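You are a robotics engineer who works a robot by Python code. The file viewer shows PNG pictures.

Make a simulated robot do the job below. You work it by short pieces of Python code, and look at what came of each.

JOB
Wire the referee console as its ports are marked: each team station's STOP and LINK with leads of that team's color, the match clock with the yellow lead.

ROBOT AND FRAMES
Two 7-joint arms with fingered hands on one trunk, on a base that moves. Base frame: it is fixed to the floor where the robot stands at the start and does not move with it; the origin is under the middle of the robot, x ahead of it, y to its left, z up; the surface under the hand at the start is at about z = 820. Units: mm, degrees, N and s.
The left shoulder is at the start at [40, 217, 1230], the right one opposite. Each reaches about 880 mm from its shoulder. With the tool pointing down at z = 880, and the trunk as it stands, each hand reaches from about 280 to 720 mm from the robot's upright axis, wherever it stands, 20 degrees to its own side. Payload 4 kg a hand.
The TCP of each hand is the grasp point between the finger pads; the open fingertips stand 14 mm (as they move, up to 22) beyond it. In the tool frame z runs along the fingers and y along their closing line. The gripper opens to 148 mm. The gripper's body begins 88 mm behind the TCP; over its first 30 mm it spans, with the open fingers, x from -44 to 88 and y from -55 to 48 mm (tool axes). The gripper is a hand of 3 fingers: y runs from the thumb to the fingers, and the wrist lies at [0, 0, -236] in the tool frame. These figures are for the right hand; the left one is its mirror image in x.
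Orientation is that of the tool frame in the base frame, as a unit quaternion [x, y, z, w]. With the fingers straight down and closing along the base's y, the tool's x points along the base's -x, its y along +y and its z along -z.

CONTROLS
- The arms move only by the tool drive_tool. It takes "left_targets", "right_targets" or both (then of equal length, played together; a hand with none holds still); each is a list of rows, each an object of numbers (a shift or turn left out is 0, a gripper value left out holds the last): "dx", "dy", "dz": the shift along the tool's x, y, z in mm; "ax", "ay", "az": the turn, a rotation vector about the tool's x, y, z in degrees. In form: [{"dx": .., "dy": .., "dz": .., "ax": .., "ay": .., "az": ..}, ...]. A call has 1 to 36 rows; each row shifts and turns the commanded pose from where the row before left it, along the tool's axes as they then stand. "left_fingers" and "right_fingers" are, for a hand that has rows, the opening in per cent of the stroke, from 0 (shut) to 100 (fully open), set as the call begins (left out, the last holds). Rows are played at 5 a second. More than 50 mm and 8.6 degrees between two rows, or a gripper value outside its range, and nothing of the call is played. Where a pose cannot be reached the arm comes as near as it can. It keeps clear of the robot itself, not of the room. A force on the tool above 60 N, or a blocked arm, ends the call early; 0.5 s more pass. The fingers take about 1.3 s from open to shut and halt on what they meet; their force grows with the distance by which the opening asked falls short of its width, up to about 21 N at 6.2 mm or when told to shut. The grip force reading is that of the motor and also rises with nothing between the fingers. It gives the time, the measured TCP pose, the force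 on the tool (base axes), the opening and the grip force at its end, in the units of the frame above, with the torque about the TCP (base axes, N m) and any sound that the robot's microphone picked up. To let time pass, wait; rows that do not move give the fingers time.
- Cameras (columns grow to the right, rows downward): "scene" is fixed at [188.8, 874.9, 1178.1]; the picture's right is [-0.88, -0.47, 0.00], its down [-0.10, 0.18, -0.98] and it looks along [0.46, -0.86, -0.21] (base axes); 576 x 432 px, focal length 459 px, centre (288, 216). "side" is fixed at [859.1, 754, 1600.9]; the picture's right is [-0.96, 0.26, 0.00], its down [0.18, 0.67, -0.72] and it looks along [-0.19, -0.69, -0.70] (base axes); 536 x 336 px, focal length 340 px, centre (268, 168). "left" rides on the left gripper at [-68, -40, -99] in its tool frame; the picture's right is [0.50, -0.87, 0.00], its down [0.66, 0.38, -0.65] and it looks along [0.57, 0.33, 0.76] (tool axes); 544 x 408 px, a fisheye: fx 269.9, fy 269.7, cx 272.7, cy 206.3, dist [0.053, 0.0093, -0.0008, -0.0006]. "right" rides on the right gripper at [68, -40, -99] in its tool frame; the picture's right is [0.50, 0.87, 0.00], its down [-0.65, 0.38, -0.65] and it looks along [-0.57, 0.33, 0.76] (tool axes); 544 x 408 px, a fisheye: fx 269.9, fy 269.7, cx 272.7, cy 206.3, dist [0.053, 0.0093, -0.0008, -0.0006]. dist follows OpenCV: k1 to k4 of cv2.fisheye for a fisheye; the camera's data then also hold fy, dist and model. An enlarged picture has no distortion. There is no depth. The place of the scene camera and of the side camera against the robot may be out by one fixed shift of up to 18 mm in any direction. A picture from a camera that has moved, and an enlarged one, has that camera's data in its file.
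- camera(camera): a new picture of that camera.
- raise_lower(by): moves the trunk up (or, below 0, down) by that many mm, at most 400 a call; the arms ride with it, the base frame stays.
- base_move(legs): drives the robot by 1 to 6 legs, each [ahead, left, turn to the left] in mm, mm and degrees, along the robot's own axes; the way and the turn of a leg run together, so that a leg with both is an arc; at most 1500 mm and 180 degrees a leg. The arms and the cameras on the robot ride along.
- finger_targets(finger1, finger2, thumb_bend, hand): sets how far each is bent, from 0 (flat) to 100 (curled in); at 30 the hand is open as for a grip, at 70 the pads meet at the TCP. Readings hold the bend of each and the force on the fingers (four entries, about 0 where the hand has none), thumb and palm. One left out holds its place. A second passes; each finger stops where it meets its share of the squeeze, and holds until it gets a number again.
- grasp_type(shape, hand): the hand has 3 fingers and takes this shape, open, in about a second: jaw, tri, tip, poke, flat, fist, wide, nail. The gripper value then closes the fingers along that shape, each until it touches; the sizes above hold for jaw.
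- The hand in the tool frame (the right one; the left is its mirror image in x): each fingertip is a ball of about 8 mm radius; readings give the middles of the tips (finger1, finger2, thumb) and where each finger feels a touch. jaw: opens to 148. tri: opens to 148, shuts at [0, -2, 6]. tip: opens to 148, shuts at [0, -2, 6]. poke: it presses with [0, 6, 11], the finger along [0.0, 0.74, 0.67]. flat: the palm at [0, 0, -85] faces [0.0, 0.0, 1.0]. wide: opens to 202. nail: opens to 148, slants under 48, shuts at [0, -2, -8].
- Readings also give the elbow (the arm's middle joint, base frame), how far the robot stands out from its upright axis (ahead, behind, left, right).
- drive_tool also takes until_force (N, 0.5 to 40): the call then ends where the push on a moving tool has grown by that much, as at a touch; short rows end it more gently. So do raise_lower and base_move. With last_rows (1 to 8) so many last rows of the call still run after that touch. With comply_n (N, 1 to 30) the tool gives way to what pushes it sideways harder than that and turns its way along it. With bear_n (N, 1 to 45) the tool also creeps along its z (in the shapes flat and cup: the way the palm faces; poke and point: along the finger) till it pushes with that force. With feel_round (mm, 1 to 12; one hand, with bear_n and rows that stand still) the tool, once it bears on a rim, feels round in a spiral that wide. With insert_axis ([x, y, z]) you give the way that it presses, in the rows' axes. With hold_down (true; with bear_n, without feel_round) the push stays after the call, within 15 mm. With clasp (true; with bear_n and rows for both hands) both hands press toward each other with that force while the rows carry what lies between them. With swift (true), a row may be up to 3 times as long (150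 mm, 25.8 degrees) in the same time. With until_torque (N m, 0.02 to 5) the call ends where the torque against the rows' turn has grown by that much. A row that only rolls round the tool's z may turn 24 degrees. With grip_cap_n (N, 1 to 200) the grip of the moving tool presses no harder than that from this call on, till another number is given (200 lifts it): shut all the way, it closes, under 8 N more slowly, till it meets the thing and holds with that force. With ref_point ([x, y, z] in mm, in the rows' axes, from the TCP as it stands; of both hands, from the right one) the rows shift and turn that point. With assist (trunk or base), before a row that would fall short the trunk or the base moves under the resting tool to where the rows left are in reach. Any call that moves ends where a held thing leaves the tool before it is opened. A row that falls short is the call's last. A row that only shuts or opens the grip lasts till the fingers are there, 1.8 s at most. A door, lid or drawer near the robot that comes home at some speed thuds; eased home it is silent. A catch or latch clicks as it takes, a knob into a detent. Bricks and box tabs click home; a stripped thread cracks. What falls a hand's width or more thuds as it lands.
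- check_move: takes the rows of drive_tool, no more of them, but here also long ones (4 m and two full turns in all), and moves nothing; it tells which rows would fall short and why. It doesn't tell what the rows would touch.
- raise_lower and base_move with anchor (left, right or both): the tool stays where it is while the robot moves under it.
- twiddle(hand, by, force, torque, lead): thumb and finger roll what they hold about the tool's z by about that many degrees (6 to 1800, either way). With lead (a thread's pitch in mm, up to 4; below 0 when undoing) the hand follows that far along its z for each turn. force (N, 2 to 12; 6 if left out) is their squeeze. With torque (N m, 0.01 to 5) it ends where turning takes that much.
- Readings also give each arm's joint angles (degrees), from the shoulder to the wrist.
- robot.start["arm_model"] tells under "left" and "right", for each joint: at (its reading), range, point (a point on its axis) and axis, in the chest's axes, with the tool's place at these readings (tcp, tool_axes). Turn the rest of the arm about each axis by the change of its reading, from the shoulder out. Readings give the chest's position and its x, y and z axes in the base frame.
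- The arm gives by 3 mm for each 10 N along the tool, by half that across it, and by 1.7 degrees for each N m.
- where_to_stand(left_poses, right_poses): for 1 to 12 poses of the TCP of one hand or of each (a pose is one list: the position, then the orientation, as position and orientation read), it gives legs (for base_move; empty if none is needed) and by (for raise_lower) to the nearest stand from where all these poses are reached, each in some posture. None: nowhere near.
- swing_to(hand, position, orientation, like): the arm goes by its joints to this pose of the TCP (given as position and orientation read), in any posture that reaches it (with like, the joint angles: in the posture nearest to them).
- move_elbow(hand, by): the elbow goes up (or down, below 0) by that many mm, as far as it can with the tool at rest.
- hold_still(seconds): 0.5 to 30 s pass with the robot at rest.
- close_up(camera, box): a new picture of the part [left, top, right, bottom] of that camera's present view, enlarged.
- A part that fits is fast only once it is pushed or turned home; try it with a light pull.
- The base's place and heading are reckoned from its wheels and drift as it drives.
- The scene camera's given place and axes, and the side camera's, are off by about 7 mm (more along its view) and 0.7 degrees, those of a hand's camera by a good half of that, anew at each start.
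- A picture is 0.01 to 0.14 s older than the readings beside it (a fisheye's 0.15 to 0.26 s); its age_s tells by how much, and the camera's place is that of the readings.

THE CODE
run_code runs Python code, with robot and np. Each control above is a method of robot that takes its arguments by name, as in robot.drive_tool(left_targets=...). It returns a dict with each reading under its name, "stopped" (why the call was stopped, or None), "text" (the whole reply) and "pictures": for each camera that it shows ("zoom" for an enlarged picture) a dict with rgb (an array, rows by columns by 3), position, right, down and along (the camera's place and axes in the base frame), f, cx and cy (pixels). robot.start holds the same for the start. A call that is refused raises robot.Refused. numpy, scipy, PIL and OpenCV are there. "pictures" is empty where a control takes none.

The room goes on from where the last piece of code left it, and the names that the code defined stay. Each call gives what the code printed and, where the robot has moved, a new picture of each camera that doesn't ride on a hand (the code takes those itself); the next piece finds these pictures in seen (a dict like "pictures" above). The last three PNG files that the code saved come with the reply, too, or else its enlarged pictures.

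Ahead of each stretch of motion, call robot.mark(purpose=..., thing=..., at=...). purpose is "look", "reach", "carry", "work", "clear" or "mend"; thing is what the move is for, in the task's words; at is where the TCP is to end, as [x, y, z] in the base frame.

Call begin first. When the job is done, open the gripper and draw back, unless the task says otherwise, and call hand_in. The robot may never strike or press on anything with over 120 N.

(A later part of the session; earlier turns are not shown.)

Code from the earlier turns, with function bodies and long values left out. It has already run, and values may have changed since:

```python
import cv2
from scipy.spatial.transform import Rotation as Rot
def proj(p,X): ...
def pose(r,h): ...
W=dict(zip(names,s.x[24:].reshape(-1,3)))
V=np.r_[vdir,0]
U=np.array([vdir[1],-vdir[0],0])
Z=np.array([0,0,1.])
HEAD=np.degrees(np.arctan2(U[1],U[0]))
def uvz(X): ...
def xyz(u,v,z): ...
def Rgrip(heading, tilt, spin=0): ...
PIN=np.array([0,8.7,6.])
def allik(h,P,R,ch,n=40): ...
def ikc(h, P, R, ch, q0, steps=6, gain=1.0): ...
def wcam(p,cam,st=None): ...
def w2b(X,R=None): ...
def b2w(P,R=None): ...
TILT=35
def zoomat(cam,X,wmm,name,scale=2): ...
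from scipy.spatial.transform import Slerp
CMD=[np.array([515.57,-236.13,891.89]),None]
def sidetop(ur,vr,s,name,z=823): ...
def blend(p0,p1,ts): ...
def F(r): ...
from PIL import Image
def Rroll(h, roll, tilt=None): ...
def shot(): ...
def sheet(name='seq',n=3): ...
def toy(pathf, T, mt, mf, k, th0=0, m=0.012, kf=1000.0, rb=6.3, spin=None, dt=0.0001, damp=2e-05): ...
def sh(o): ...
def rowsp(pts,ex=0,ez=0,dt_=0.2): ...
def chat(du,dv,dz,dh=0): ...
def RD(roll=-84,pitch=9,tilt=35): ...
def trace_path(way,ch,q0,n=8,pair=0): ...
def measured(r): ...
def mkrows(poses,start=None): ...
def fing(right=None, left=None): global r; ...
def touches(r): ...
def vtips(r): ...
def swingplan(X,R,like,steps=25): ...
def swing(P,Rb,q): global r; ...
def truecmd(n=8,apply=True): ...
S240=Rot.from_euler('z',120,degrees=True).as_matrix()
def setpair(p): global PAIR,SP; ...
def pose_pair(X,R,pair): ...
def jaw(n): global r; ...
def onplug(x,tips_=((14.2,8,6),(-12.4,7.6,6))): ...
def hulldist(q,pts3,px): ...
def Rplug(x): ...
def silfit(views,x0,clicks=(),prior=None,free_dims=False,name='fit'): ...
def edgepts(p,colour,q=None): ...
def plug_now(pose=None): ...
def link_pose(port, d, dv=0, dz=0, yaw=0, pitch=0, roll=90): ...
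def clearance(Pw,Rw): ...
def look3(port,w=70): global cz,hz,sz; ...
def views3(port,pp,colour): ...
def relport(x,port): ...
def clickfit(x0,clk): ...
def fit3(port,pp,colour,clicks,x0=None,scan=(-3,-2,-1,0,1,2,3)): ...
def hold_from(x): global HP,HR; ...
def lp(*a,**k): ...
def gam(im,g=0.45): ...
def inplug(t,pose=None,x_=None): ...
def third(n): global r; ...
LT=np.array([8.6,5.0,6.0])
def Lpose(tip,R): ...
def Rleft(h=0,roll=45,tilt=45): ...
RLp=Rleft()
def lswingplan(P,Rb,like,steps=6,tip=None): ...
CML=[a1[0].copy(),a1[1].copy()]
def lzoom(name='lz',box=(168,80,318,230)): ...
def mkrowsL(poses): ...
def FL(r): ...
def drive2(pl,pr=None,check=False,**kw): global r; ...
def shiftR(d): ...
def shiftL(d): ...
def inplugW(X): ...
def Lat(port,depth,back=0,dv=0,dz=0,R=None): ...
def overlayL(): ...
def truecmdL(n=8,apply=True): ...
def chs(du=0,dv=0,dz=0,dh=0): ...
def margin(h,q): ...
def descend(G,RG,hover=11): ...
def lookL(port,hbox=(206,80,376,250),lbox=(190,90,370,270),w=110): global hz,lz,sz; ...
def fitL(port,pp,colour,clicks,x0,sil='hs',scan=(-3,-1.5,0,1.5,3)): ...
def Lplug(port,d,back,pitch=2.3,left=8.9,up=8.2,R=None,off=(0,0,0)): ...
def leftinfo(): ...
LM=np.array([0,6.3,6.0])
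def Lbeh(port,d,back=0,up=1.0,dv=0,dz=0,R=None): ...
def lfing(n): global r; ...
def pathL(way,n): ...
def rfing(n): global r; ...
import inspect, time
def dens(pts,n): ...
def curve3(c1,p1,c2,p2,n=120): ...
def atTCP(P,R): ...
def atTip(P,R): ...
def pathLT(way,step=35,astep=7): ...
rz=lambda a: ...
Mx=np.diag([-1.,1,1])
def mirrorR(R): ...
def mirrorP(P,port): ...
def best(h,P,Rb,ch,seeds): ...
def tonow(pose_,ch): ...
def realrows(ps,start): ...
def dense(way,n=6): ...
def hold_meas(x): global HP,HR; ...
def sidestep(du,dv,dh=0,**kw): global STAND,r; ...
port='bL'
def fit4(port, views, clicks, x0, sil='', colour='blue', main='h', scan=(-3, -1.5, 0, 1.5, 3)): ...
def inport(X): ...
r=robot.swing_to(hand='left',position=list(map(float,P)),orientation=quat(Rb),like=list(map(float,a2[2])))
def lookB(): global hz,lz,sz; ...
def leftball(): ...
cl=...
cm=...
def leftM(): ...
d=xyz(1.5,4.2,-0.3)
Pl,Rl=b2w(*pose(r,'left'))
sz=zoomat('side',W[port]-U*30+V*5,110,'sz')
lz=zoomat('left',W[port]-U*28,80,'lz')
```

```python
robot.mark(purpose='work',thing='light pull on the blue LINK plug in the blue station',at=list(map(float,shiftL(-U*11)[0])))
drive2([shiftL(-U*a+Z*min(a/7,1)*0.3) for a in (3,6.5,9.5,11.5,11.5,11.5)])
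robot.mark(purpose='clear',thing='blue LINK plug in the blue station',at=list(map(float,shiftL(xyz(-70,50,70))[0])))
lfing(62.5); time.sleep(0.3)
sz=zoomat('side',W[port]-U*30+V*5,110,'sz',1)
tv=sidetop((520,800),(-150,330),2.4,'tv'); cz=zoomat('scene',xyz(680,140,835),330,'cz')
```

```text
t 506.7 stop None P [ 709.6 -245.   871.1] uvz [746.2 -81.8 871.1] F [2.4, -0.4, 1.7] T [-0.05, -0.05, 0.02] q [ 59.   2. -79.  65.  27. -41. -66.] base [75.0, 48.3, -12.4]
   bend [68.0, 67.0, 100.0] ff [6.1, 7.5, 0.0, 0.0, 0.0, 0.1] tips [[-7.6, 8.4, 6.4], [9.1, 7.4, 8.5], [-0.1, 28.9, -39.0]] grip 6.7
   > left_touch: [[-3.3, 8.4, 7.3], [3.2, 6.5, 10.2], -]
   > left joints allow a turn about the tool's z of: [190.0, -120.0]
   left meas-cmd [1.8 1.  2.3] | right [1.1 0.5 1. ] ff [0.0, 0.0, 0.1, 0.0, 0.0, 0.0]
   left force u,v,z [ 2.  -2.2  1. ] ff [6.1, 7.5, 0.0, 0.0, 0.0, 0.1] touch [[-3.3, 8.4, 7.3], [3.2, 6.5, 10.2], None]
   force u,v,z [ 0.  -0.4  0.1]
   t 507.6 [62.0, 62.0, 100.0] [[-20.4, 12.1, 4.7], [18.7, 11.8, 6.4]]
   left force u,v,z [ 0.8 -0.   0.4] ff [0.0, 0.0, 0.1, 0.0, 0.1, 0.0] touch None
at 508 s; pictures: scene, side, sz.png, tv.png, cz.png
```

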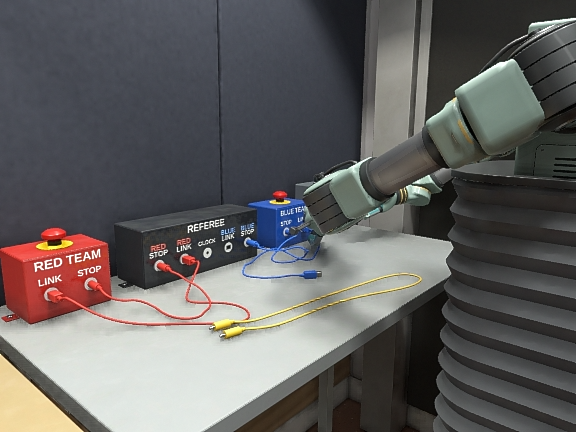

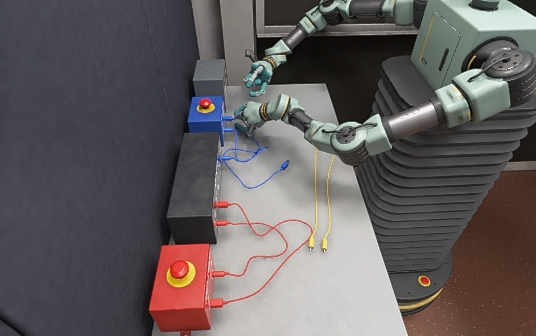

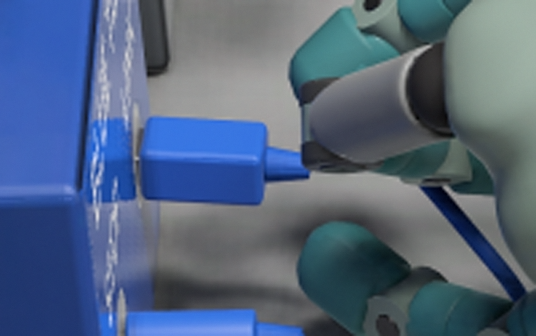

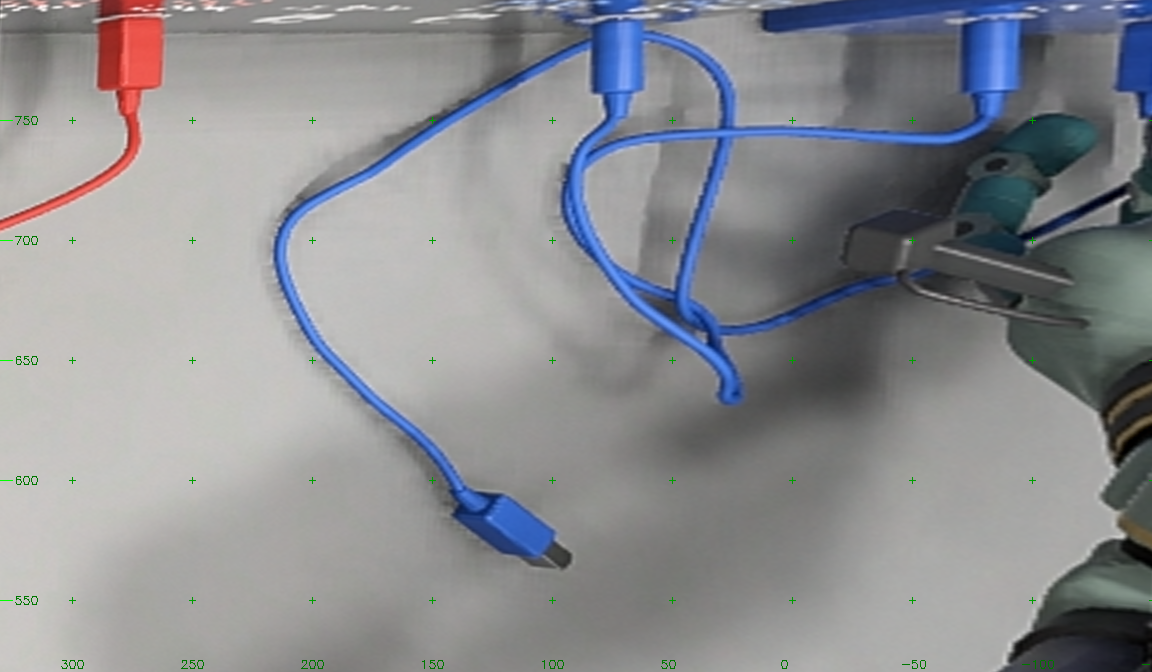

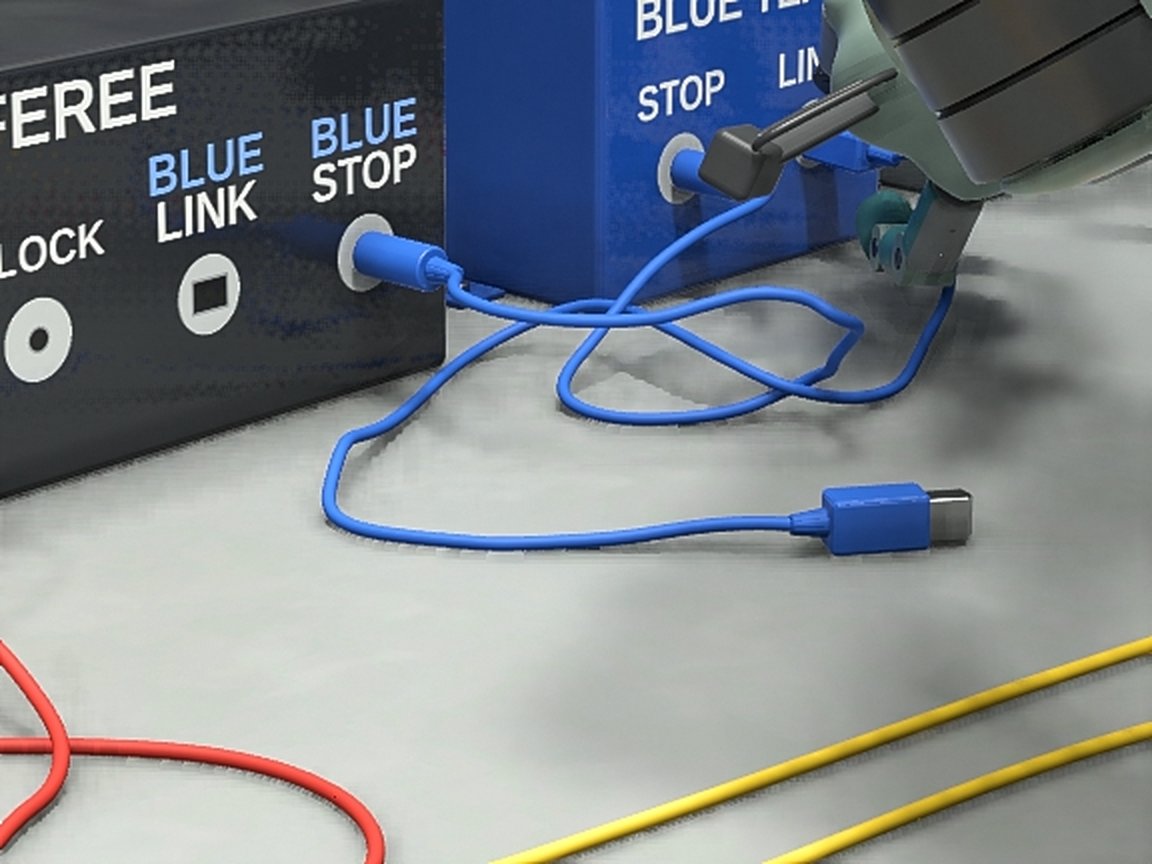

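```python
ims=[]
for p_ in ('bL','cRL','rL'):
    q=zoomat('side',W[p_]-U*12,60,None,2); c=wcam(q,'side'); im=np.ascontiguousarray(q['rgb']).copy()
    for du in (0,-28):
        for dv,dz in ((8,7),(-8,7),(8,-7)):
            a=proj(c,W[p_]+U*du+V*dv+Z*dz); cv2.circle(im,(int(a[0]),int(a[1])),3,(0,255,0),-1)
    ims.append(cv2.resize(im,(700,440)))
Image.fromarray(np.vstack(ims)).save('cmp.png')
lz=zoomat('left',W[port]-U*14,60,'lz')
```

```text
at 508 s; pictures: cmp.png, lz.png
```

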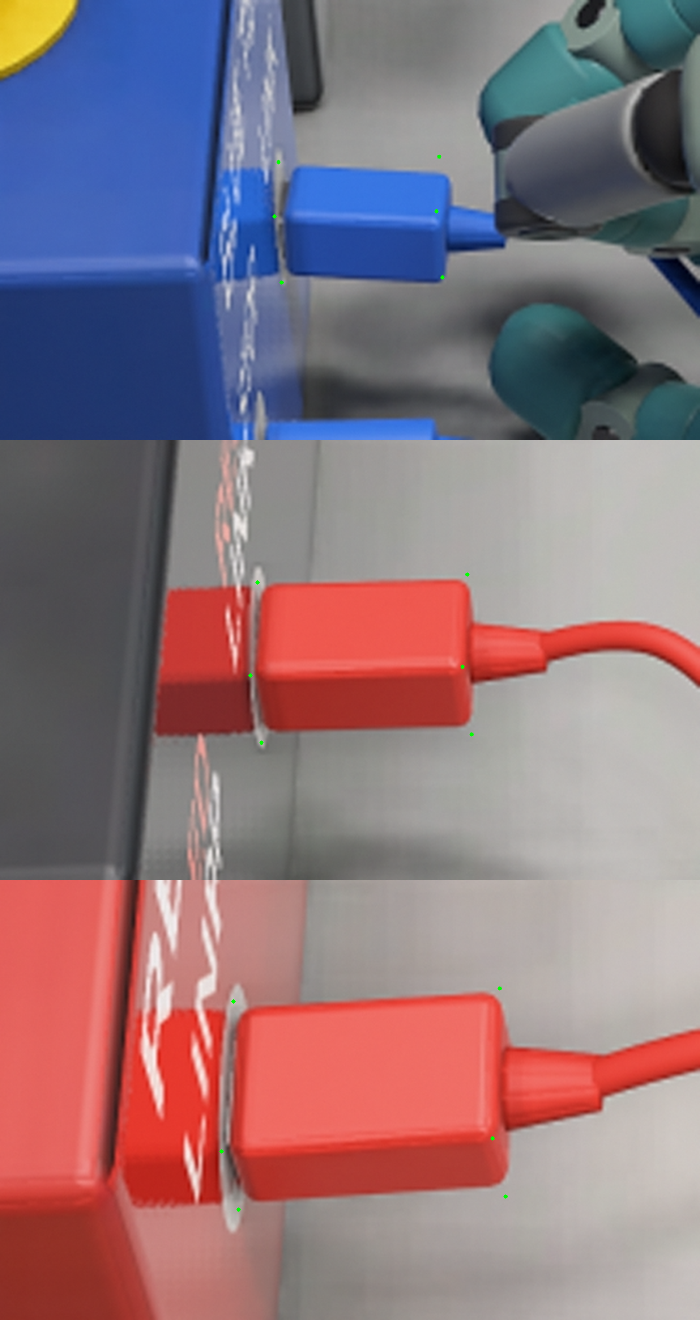

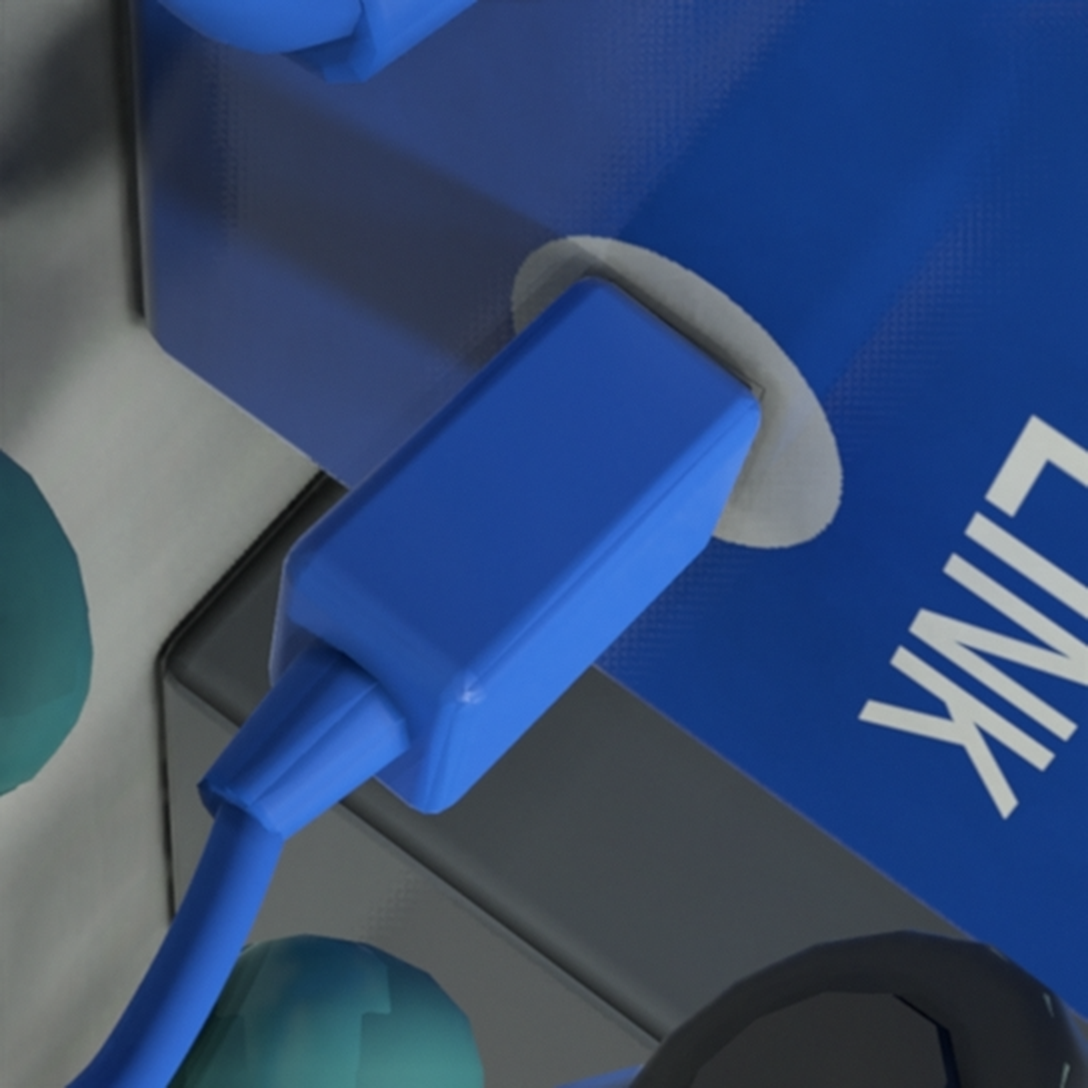

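```python
sz=zoomat('side',W[port]-U*30+V*5,110,'sz'); lz=zoomat('left',W[port]-U*28,80,'lz')
```

```text
at 508 s; pictures: sz.png, lz.png
```

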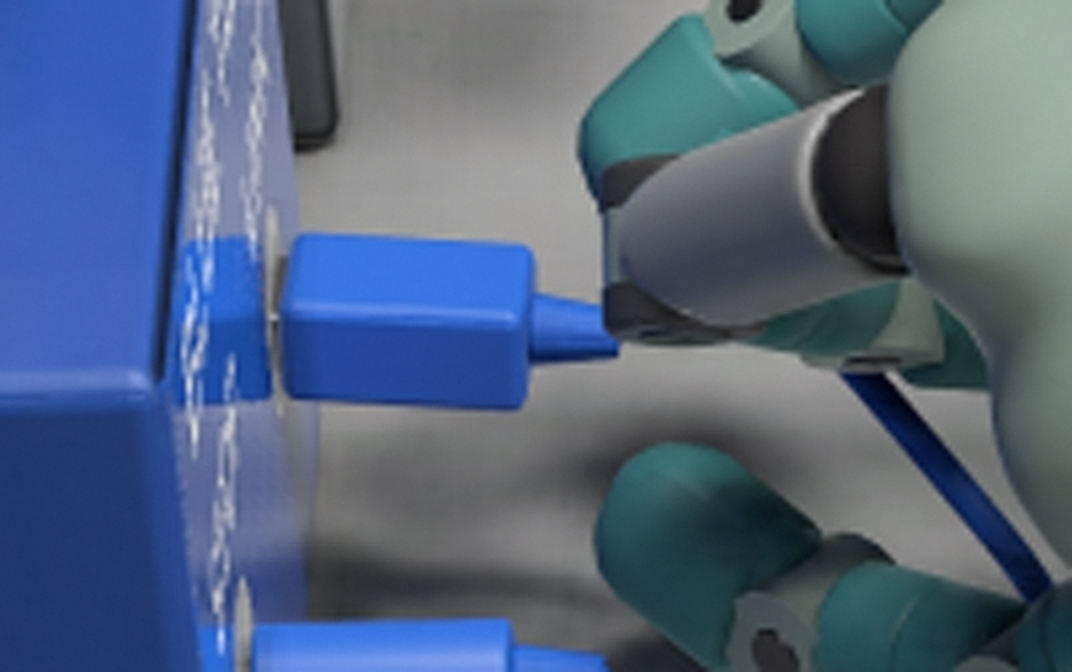

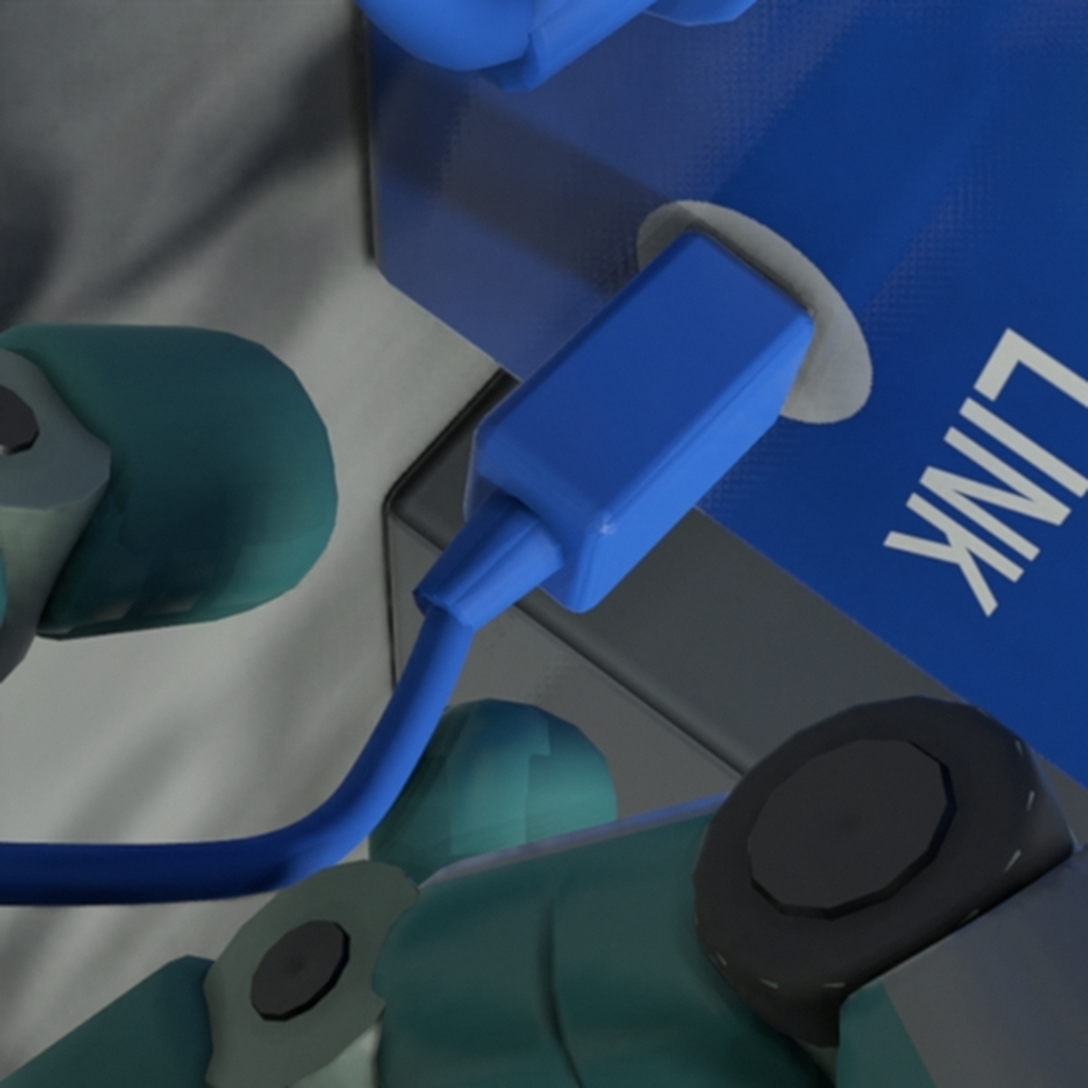

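```python
cl=[('s',(-23,0,0),(618,338)),('l',(-23,0,0),(441,612)),('s',(14,4,-6),(282,319))]
x,cm=fit4(port,{'s':(sz,'side',(277,311)),'l':(lz,'left',(750,314))},cl,np.r_[uvz(W[port]-U*15),-4,-2,90],sil='s',scan=(0,))
leftM()
Pl,Rl=b2w(*pose(r,'left')); offL=cm['l']['position']-wcam(lz,'left')['position']
print('M - port',inport(Pl+Rl@LM),inport(Pl+Rl@LM+offL),inport(b2w(*CML)[0]+b2w(*CML)[1]@LM))
```

```text
side port residual [ 0.3  0.5 -0.6]
   left port residual [-0.  -0.1  0.5]
[(0, 1.4)]
clicks only clickfit [770.2 -93.9 864.3  -5.8  -2.7  90.3] 0.22
   tip - port uvz [10.7  0.2  0.8]
centre [770.9 -95.  864. ] head -2.8 pitch -4.0 roll 92.0 sd [0.1 1.1 0.8 0.7 0.6 0.8] n [143] rms 0.34 
   tip - port uvz [11.4  0.5  1.1]
   misses [1.0, 0.3, 0.5]
M in plug: meas [-26.3   1.1   1.4] anchored [-26.3   0.9   1.9] cmd [-25.7   0.6   0.5]
M - port [-41.2   4.1  -1.2] [-41.2   4.   -0.7] [-40.6   3.6  -2.1]
at 508 s; pictures: none, as the robot has not moved
```

```python
robot.mark(purpose='mend',thing='blue LINK plug, pressed home again squarely',at=list(map(float,shiftL(U*6)[0])))
d=xyz(4.0,-0.8,0)
drive2([shiftL(d*k) for k in (.45,.9,1,1)])
lfing(71)
drive2([shiftL(U*a-V*min(a/2,1)*2.2+V*a*0.08+Z*min(a/2,1)*1.5) for a in (1.0,2.6,4.6,6.6,8.2,8.6,8.6,8.6)]); time.sleep(0.3)
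sz=zoomat('side',W[port]-U*30+V*5,110,'sz'); lz=zoomat('left',W[port]-U*28,80,'lz')
```

```text
t 508.5 stop None P [ 709.2 -248.   869.6] uvz [746.5 -84.8 869.6] F [-0.5, -0.7, 0.8] T [0.01, 0.03, 0.0] q [ 59.   2. -79.  64.  28. -40. -66.] base [74.9, 48.2, -12.4]
   bend [62.0, 62.0, 99.0] ff [0.0, 0.1, 0.0, 0.0, 0.1, 0.1] tips [[-19.7, 11.2, 6.0], [20.2, 12.1, 5.5], [-0.1, 28.9, -39.0]] grip 0.0
   > left joints allow a turn about the tool's z of: [190.0, -120.0]
   left meas-cmd [-2.  -1.2  0.8] | right [0.7 0.5 1. ] ff [0.0, 0.0, 0.0, 0.0, 0.0, 0.0]
   left force u,v,z [-0.3 -0.8  0.8] ff [0.0, 0.1, 0.0, 0.0, 0.1, 0.1] touch None
   force u,v,z [-0.2 -0.7  0.6]
   t 509.9 [69.0, 69.0, 100.0] [[-9.2, 2.8, 5.3], [9.2, 3.0, 6.5]]
   left force u,v,z [-1.  -0.3  0. ] ff [7.3, 6.9, 0.0, 0.1, 0.0, 0.0] touch [[-3.5, 2.8, 5.8], [5.4, 1.1, 9.4], None]
t 511.7 stop None P [ 711.1 -251.2  871.7] uvz [749.1 -87.5 871.7] F [-13.3, 2.5, -0.6] T [-0.01, 0.03, -0.05] q [ 60.   1. -80.  62.  29. -38. -68.] base [74.8, 48.2, -12.4]
   bend [69.0, 69.0, 100.0] ff [8.4, 9.6, 0.0, 0.1, 0.0, 0.0] tips [[-10.0, 4.9, 5.9], [7.9, 4.6, 5.5], [-0.1, 27.6, -42.0]] grip 9.1
   > left_touch: [[-4.6, 3.8, 7.1], [3.7, 3.1, 8.4], -]
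   > left joints allow a turn about the tool's z of: [190.0, -120.0]
   left meas-cmd [-8.  -2.3  1.4] | right [-1.4  0.7  1.4] ff [0.1, 0.1, 0.0, 0.0, 0.1, 0.1]
   left force u,v,z [-13.3  -0.2  -0.6] ff [8.4, 9.6, 0.0, 0.1, 0.0, 0.0] touch [[-4.6, 3.8, 7.1], [3.7, 3.1, 8.4], None]
   force u,v,z [-0.1  0.4 -0.1]
at 512 s; pictures: scene, side, sz.png, lz.png
```

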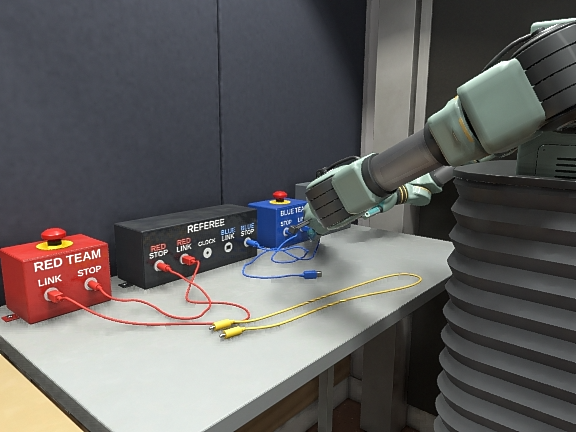

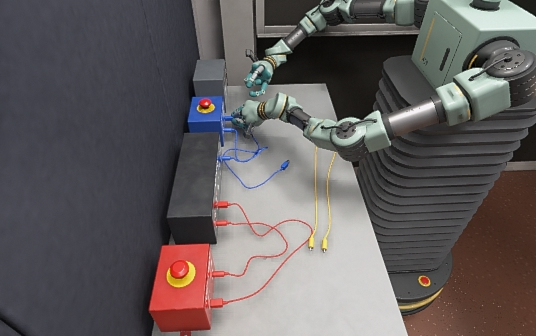

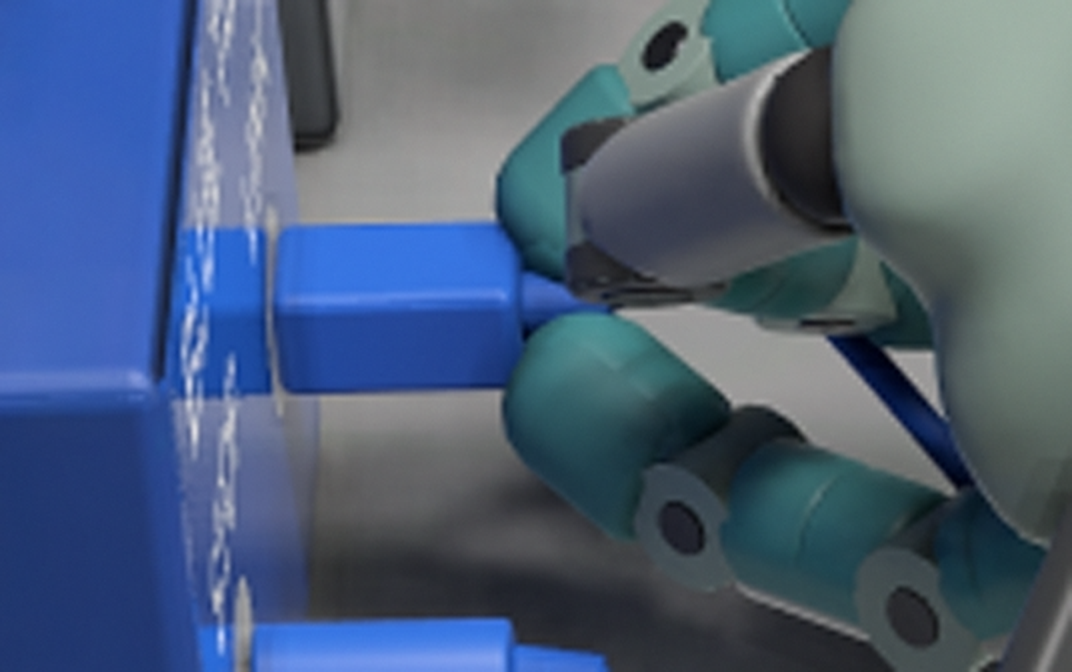

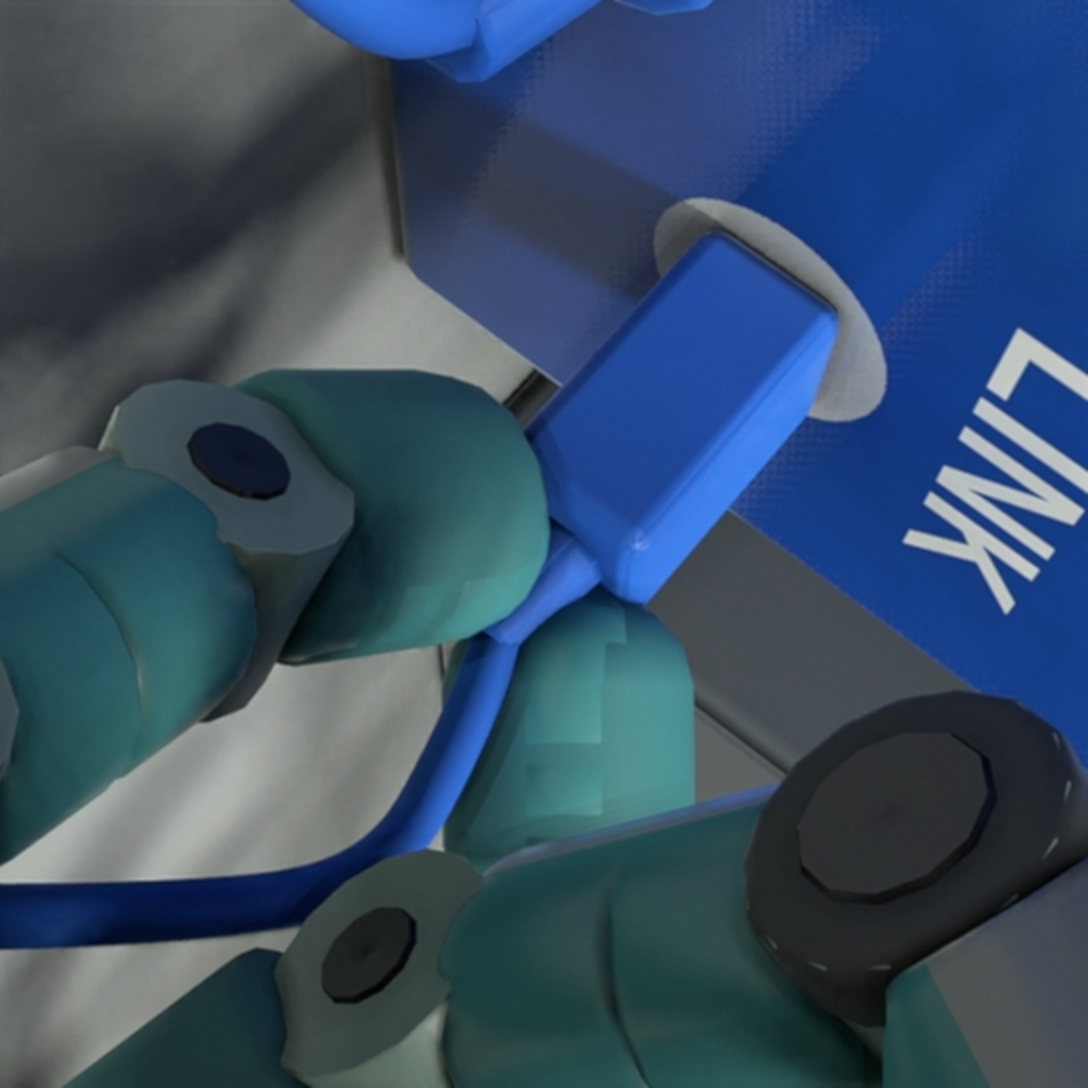

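```python
robot.mark(purpose='clear',thing='blue LINK plug in the blue station',at=list(map(float,shiftL(xyz(-70,50,70))[0])))
drive2([shiftL(-U*a-V*a*0.2) for a in (2.5,5.5,7.8,8.2,8.2)])
lfing(62.5); time.sleep(0.3)
sz=zoomat('side',W[port]-U*30+V*5,110,'sz')
CA=xyz(580,120,828); s2=zoomat('side',CA,90,'s2'); c2=zoomat('scene',CA,90,'c2')
```

```text
t 512.8 stop None P [ 708.3 -252.1  871.6] uvz [746.5 -89.  871.6] F [-4.4, -0.8, -1.5] T [0.02, 0.04, 0.01] q [ 60.   1. -79.  63.  28. -40. -67.] base [75.0, 48.2, -12.4]
   bend [69.0, 70.0, 100.0] ff [6.3, 6.2, 0.1, 0.1, 0.0, 0.0] tips [[-8.5, 3.0, 6.6], [8.1, 3.5, 6.7], [-0.1, 27.6, -42.0]] grip 6.2
   > left_touch: [[-3.7, 1.6, 5.6], [3.3, 1.7, 6.6], -]
   > left joints allow a turn about the tool's z of: [190.0, -120.0]
   left meas-cmd [-2.3 -2.2  1.3] | right [0.4 0.4 1. ] ff [0.0, 0.1, 0.0, 0.0, 0.1, 0.1]
   left force u,v,z [-4.1 -1.8 -1.5] ff [6.3, 6.2, 0.1, 0.1, 0.0, 0.0] touch [[-3.7, 1.6, 5.6], [3.3, 1.7, 6.6], None]
   force u,v,z [-0.7 -0.2  0.5]
   t 514.1 [62.0, 62.0, 99.0] [[-20.6, 11.4, 5.4], [19.8, 11.1, 6.1]]
   left force u,v,z [-1.1 -0.5  0. ] ff [0.1, 0.1, 0.1, 0.1, 0.0, 0.0] touch None
at 514 s; pictures: scene, side, sz.png, s2.png, c2.png
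```

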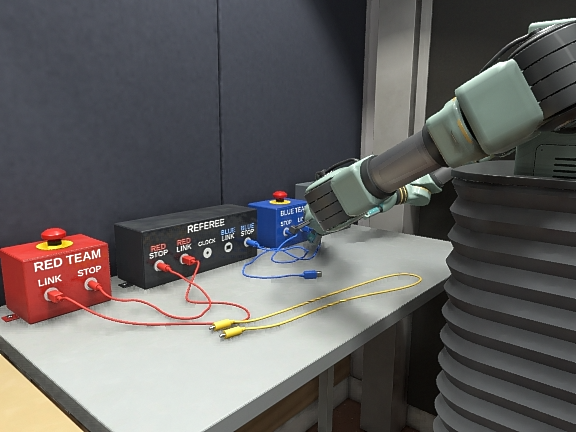

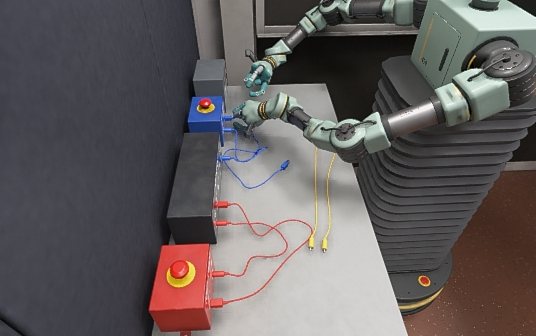

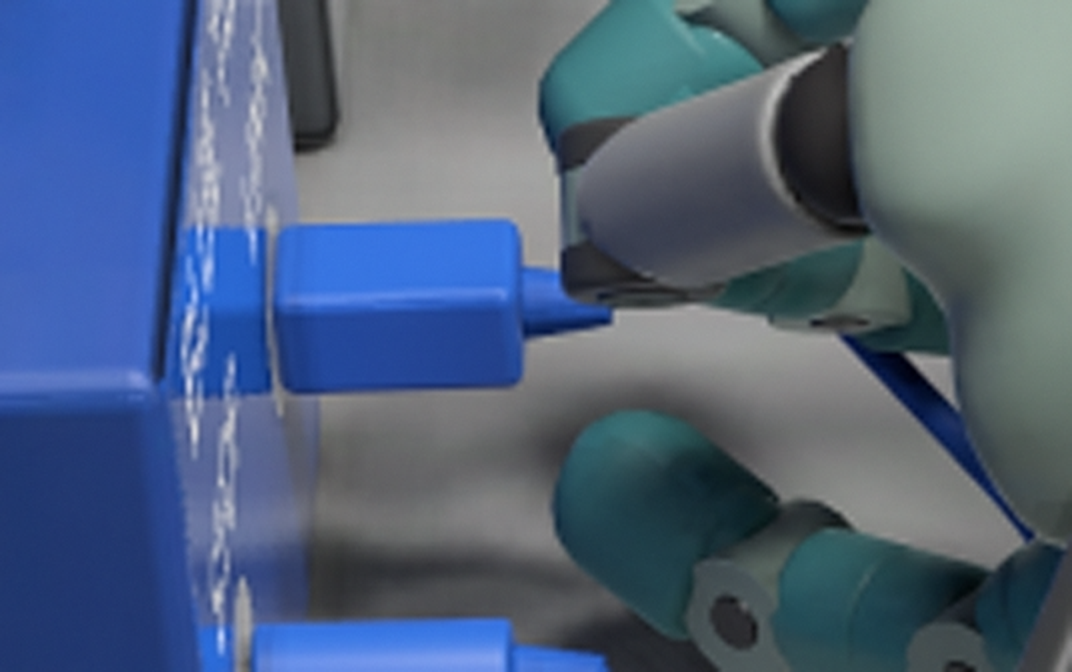

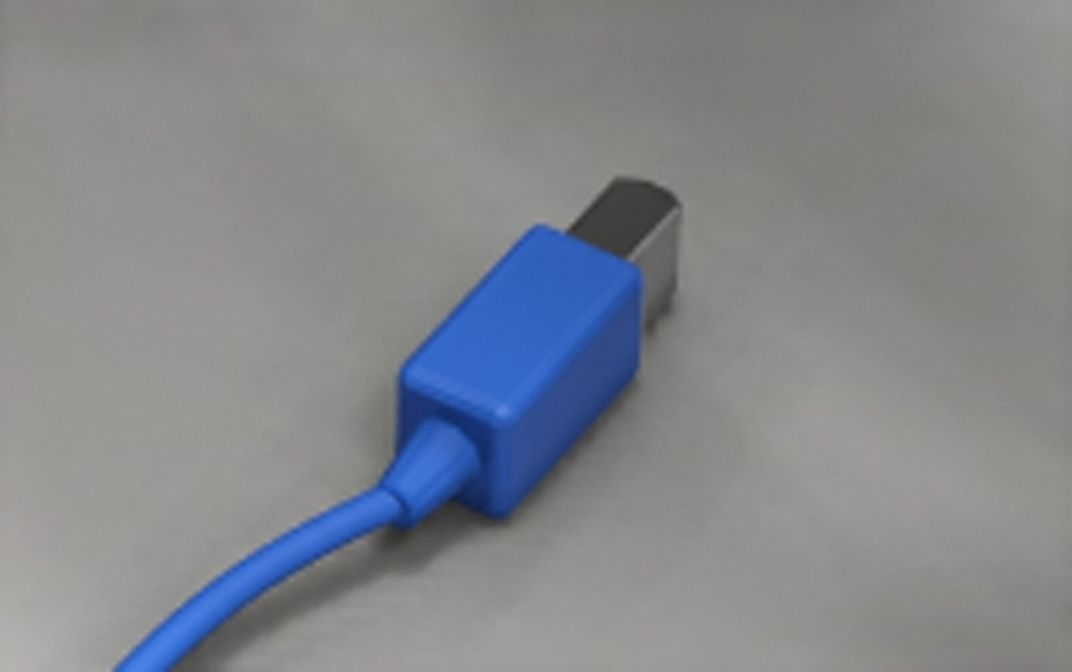

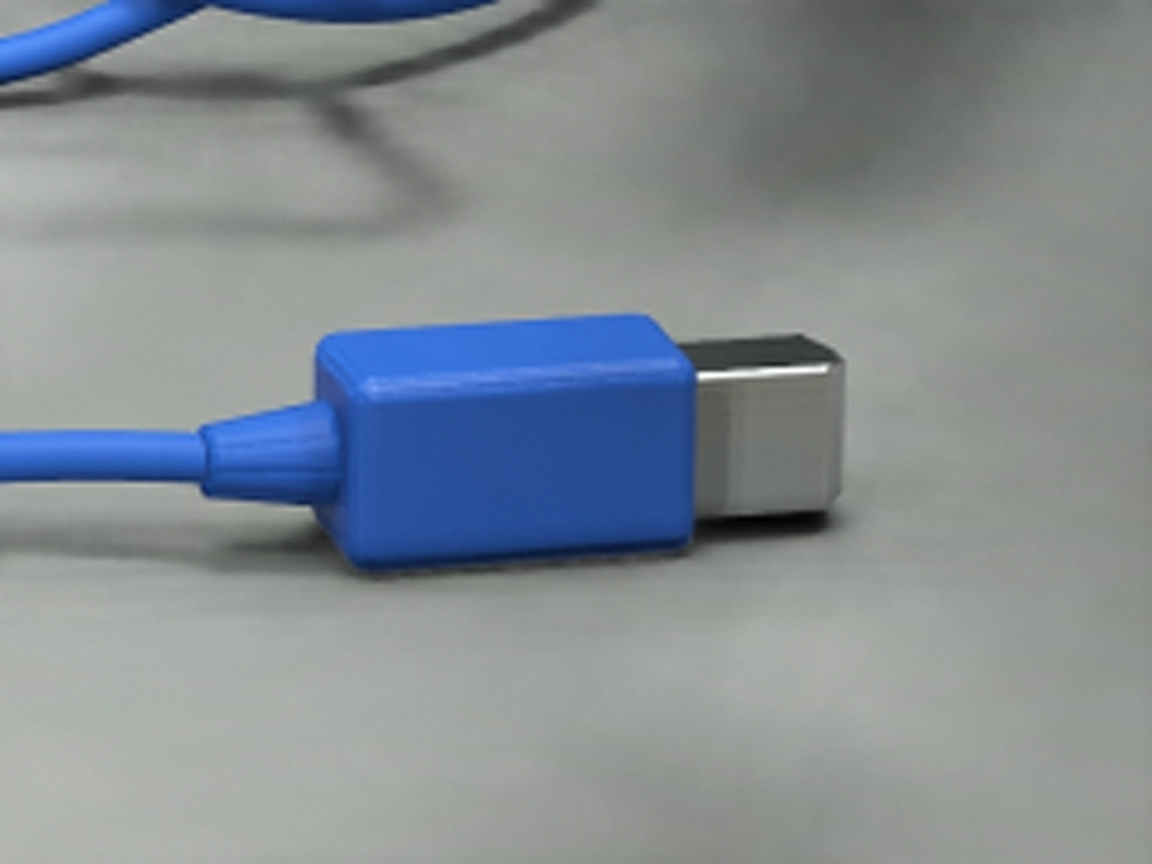

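```python
qs,qc=wcam(s2,'side'),wcam(c2,'scene')
ck=[(qs,(24.6,4,6),(614,181),0.25),(qs,(24.6,-4,6),(679,211),0.25),(qs,(24.6,-4,-6),(674,297),0.3),(qs,(-23,0,0),(392,503),0.4),(qc,(24.6,-4,6),(832,368),0.25),(qc,(24.6,-4,-6),(828,511),0.25),(qc,(-23,0,0),(206,462),0.4)]
xA=silfit([(qs,edgepts(s2,'blue')),(qc,edgepts(c2,'blue'))],np.r_[580,122,828,-122,0,0],clicks=ck,name=None)
SPL=Mx@S240@Mx
def vL(p=None): Pw,Rw=b2w(*(p or CML)); return Pw,Rw@SPL
def toL(X,Rv): return w2b(X-Rv@PIN,Rv@SPL.T)
def pinchL(p=None): Pw,Rv=vL(p); return Pw+Rv@PIN,Rv
def vtipsL(r): return np.round(np.array(r['left_fingertips'])@SPL,1)
def pathV(way,step=30,astep=6,n=None):
    from scipy.interpolate import PchipInterpolator
    X0,R0=pinchL(); Xs=np.array([X0]+[w[0] for w in way]); Rs=Rot.from_matrix([R0]+[w[1] for w in way])
    seg=[max(np.linalg.norm(Xs[i+1]-Xs[i])/step,np.degrees((Rs[i].inv()*Rs[i+1]).magnitude())/astep,1e-3) for i in range(len(way))]
    T=np.r_[0,np.cumsum(seg)]; n=n or max(int(np.ceil(T[-1]*1.25-1e-6)),1); t=np.arange(1,n+1)/n
    if n>2: t=0.5*t+0.5*(3*t**2-2*t**3)
    t=np.clip(t*T[-1],0,T[-1]); Xi=PchipInterpolator(T,Xs)(t) if len(way)>1 else Xs[0]+(Xs[1]-Xs[0])*(t/T[-1])[:,None]
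    return [toL(x_,R) for x_,R in zip(Xi,Slerp(T,Rs)(t).as_matrix())]
def holdL(x,p=None):
    global HPL,HRL
    Pw,Rv=vL(p); HPL=Rv.T@(xyz(*x[:3])-Pw); HRL=Rv.T@Rplug(x)
    print('HPL',HPL,'ypr',(Rot.from_matrix(Rgrip(0,TILT)@HRL).as_euler('ZYX',degrees=True)).round(1),'tips in plug',[(HRL.T@(t-HPL)).round(1).tolist() for t in vtipsL(r)[1:]])
def link_poseL(port,d,dv=0,dz=0,yaw=0,pitch=0,roll=-90):
    Rp=Rplug([0,0,0,yaw,pitch,roll]); C=W[port]+U*d+V*dv+Z*dz-Rp@np.array([26.5,0,0]); Rv=Rp@HRL.T
    return C-Rv@HPL+Rv@PIN,Rv      # pinch point, virtual frame
def plug_nowL(p=None):
    Pw,Rv=vL(p); e=Rot.from_matrix(Rv@HRL).as_euler('ZYX',degrees=True); return np.r_[uvz(Pw+Rv@HPL),e[0]-HEAD,e[1],e[2]]
def clearL(X,Rv): return clearance(X-Rv@PIN,Rv@Mx)
def camL(X,Rv): return uvz(X-Rv@PIN+Rv@SPL.T@np.array([-68,-40,-99])).round()
My=np.diag([1.,-1,1]); HPL=Mx@np.array([-3,4,10.]); HRL=Mx@(Rgrip(0,TILT).T@Rot.from_euler('ZYX',[13,0,-6],degrees=True).as_matrix())@My
RGL=Rroll(xA[3]+13,4); GA=xyz(xA[0],xA[1],831)
Xf,Rf=link_poseL('cBL',7,pitch=2.3,roll=-87.5); print(uvz(Xf),clearL(Xf,Rf),camL(Xf,Rf),camL(GA,RGL))
wayA=[(GA+Z*40,RGL),(GA,RGL),(GA+xyz(10,5,30),Rroll(-85,0)),(xyz(660,160,885),Rroll(-30,-40)),(Xf-U*40+Z*10,Rf),(Xf,Rf)]
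for dz in (0,-50):
    ch=chs(0,0,dz,0); seen_=[]; print('dz',dz)
    for m,q,el in allik('left',*toL(*wayA[0]),ch,50):
        if any(np.abs(q-s_).max()<40 for s_ in seen_): continue
        seen_.append(q); qq=q; worst=99; em=0; jump=0
        for w in dense(wayA,5):
            q2,e,el=ikc('left',*toL(*w),ch,qq,3); jump=max(jump,np.abs(q2-qq).max()); qq=q2; worst=min(worst,margin('left',qq)); em=max(em,e)
        print('  ',q.round().astype(int),'->',qq.round().astype(int),'worst',worst,'err',round(em,1),'jump',round(jump),uvz(b2w(el)).round())
```

```text
centre [582.3 125.7 828.1] head -126.7 pitch 0.1 roll -0.7 sd [0.  0.1 0.  0.3 0.2 0.4] n [111, 174] rms 0.58 
[759.7 184.1 864.5] {'PIP': 5.4, 'DIP': 14.1, 'MCP': 14.6, 'palm': 7.6, 'wrist': 12.1} [757. 302. 929.] [521. 176. 939.]
dz 0
   [  54   24  -49   79  120 -109   22] -> [ 43   9   5  34 114 -78  86] worst 31 err 0.3 jump 10 [372. 336. 973.]
   [  56   25  -55   79 -124  104  135] -> [  51    7   74    4 -162   91  170] worst 2 err 78.4 jump 41 [388. 351. 997.]
   [  83   29 -106   79  142  -65   -5] -> [ 43   9   4  34 115 -78  86] worst 24 err 0.2 jump 10 [372. 337. 974.]
   [  98   22 -136   79  -36   50  125] -> [  74   22 -145   48   63   67  170] worst 2 err 18.2 jump 14 [ 428.  397. 1097.]
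   [ 42   4 -12  79 162 160  85] -> [ 74  -1 145  45 109 105 170] worst 2 err 13.7 jump 27 [ 448.  286. 1089.]
dz -50
   [ 66  29 -64  82 128 -99  22] -> [ 40  14  -8  51 119 -70  98] worst 37 err 0.3 jump 10 [356. 363. 914.]
   [  91   30 -110   82  -68   65  141] -> [  54    8   70    4 -162   96  170] worst 2 err 89.4 jump 42 [400. 356. 965.]
   [  47    8  -17   82  135 -162   58] -> [ 40  14  -7  51 118 -71  98] worst 6 err 0.3 jump 9 [356. 362. 914.]
at 514 s; pictures: none, as the robot has not moved
```

```python
truecmdL(); truecmd()
X0,R0=pinchL(); print(uvz(X0),np.degrees(Rot.from_matrix(RGL@R0.T).magnitude()))
ch=chs(0,0,-30,0)
way=[(X0,R0),(X0+xyz(-30,25,50),R0),(xyz(620,90,950),Slerp([0,1],Rot.from_matrix([R0,RGL]))(0.7).as_matrix())]+wayA
q=np.array(r['left_joint angles'])
for i,w in enumerate(dense(way,4)):
    q,e,el=ikc('left',*toL(*w),ch,q,3)
    if i%2: print(uvz(w[0]).round(),q.round().astype(int),round(e,1),uvz(b2w(el)).round(),camL(*w))
print(robot.check_move(left_targets=mkrowsL([toL(*w) for w in dense(way,4)]))['text'][:500])
setpair(0); RRp=mirrorR(RLp); RT=Mx@LT
def Rplug_(port,d,back,pitch=2.3,right=8.9,up=8.2,off=(0,0,0)):
    Rp=Rplug([0,0,0,0,pitch,0]); C=W[port]+U*d-Rp@np.array([26.5,0,0])
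    return w2b(C+Rp@np.array([-22.0-back,-right,up])+xyz(*off)-RRp@RT,RRp)
tg=Rplug_('cBL',3,62,right=66,up=55); q=np.array(r['right_joint angles']); print(q,np.degrees(Rot.from_matrix(tg[1]@CMD[1].T).magnitude()))
for p_ in blend(CMD,tg,np.linspace(0,1,9)[1:])+blend(tg,Rplug_('cBL',12,0),[.5,1]):
    q,e,el=ikc('right',*p_,ch,q,3); print(uvz(b2w(p_[0])).round(),q.round().astype(int),round(e,1),uvz(b2w(el)).round())
```

```text
true left cmd - CML [-1.6 -0.6  0.8] sd 0.28
   true cmd - CMD [-0.8  0.1 -0.4] sd 0.25
[755.6 -97.8 875.7] 131.35897290110626
[741. -85. 901.] [ 64   6 -80  76  33 -50 -61] 0.0 [ 434.  284. 1027.] [691.  38. 918.]
[726. -73. 926.] [ 65   9 -79  84  36 -56 -58] 0.0 [ 436.  305. 1034.] [676.  51. 943.]
[673.   9. 938.] [ 72  16 -75  95  75 -87 -19] 0.0 [ 448.  348. 1083.] [587. 104. 975.]
[620.  90. 950.] [ 78  25 -73  92 112 -94   7] 0.1 [ 440.  408. 1123.] [ 532.  155. 1027.]
[601. 108. 910.] [ 71  27 -69  87 119 -97  14] 0.3 [ 426.  418. 1085.] [ 523.  163. 1005.]
[582. 126. 871.] [  62   28  -62   81  126 -100   21] 0.3 [ 406.  426. 1043.] [521. 176. 979.]
[582. 126. 851.] [ 60  27 -61  80 124 -99  18] 0.1 [ 402.  422. 1031.] [521. 176. 959.]
[582. 126. 831.] [ 58  27 -61  78 122 -98  16] 0.2 [ 398.  418. 1021.] [521. 176. 939.]
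[587. 128. 846.] [ 59  31 -62  85 116 -89  30] 0.3 [ 390.  441. 1027.] [519. 161. 957.]
[592. 131. 861.] [ 60  34 -64  93 109 -82  47] 0.3 [ 384.  459. 1038.] [522. 146. 974.]
[626. 145. 873.] [ 55  33 -54  84 113 -81  66] 0.0 [ 373.  457. 1017.] [ 587.  159. 1001.]
[660. 160. 885.] [ 52  34 -48  81 112 -74  89] 0.1 [ 363.  461. 1006.] [ 652.  188. 1016.]
[690. 172. 880.] [ 41  28 -31  70 120 -69  92] 0.0 [338. 435. 954.] [695. 252. 988.]
[720. 184. 874.] [ 33  20 -15  64 122 -62 100] 0.0 [313. 393. 909.] [717. 302. 939.]
[740. 184. 869.] [ 36  16  -9  56 120 -68  98] 0.1 [335. 370. 918.] [737. 302. 934.]
[760. 184. 864.] [ 41  12  -4  45 118 -73  94] 0.2 [360. 352. 935.] [757. 302. 929.]
every row is in reach
left fingertips at the last pose, as now bent (base frame): [[810.0, 27.0, 857.0], [774.0, 15.0, 846.0], [780.0, 65.0, 840.0]]
[  74.4   48.8 -116.3   63.1 -128.4  -63.3   42.2] 88.75105119706373
[ 692. -147.  934.] [  77   52 -113   77 -130  -45   41] 0.3 [ 349. -427. 1116.]
[ 691. -111.  932.] [  74   52 -108   87 -123  -29   33] 0.0 [ 347. -426. 1109.]
[689. -75. 931.] [  66   51  -94   95 -106  -12   12] 0.3 [ 342. -421. 1079.]
[687. -39. 930.] [  37   40  -48  100 -130   25    8] 0.1 [ 305. -373.  962.]
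[685.  -3. 928.] [  32   29  -37  104 -150   44   17] 0.2 [ 304. -316.  919.]
[683.  34. 927.] [  32   21  -34  105 -162   57   26] 3.0 [ 313. -269.  902.]
[682.  70. 925.] [  51   30  -63  102 -162   49   66] 26.2 [ 352. -292.  946.]
[680. 106. 924.] [  75   28  -93  100 -162   49  102] 37.0 [ 418. -297. 1047.]
[714. 135. 899.] [  64   20  -78   87 -162   50   86] 29.5 [ 444. -255. 1073.]
[749. 163. 874.] [  70   12  -92   73 -162   37  102] 17.4 [ 436. -197. 1027.]
at 514 s; pictures: scene, side
```

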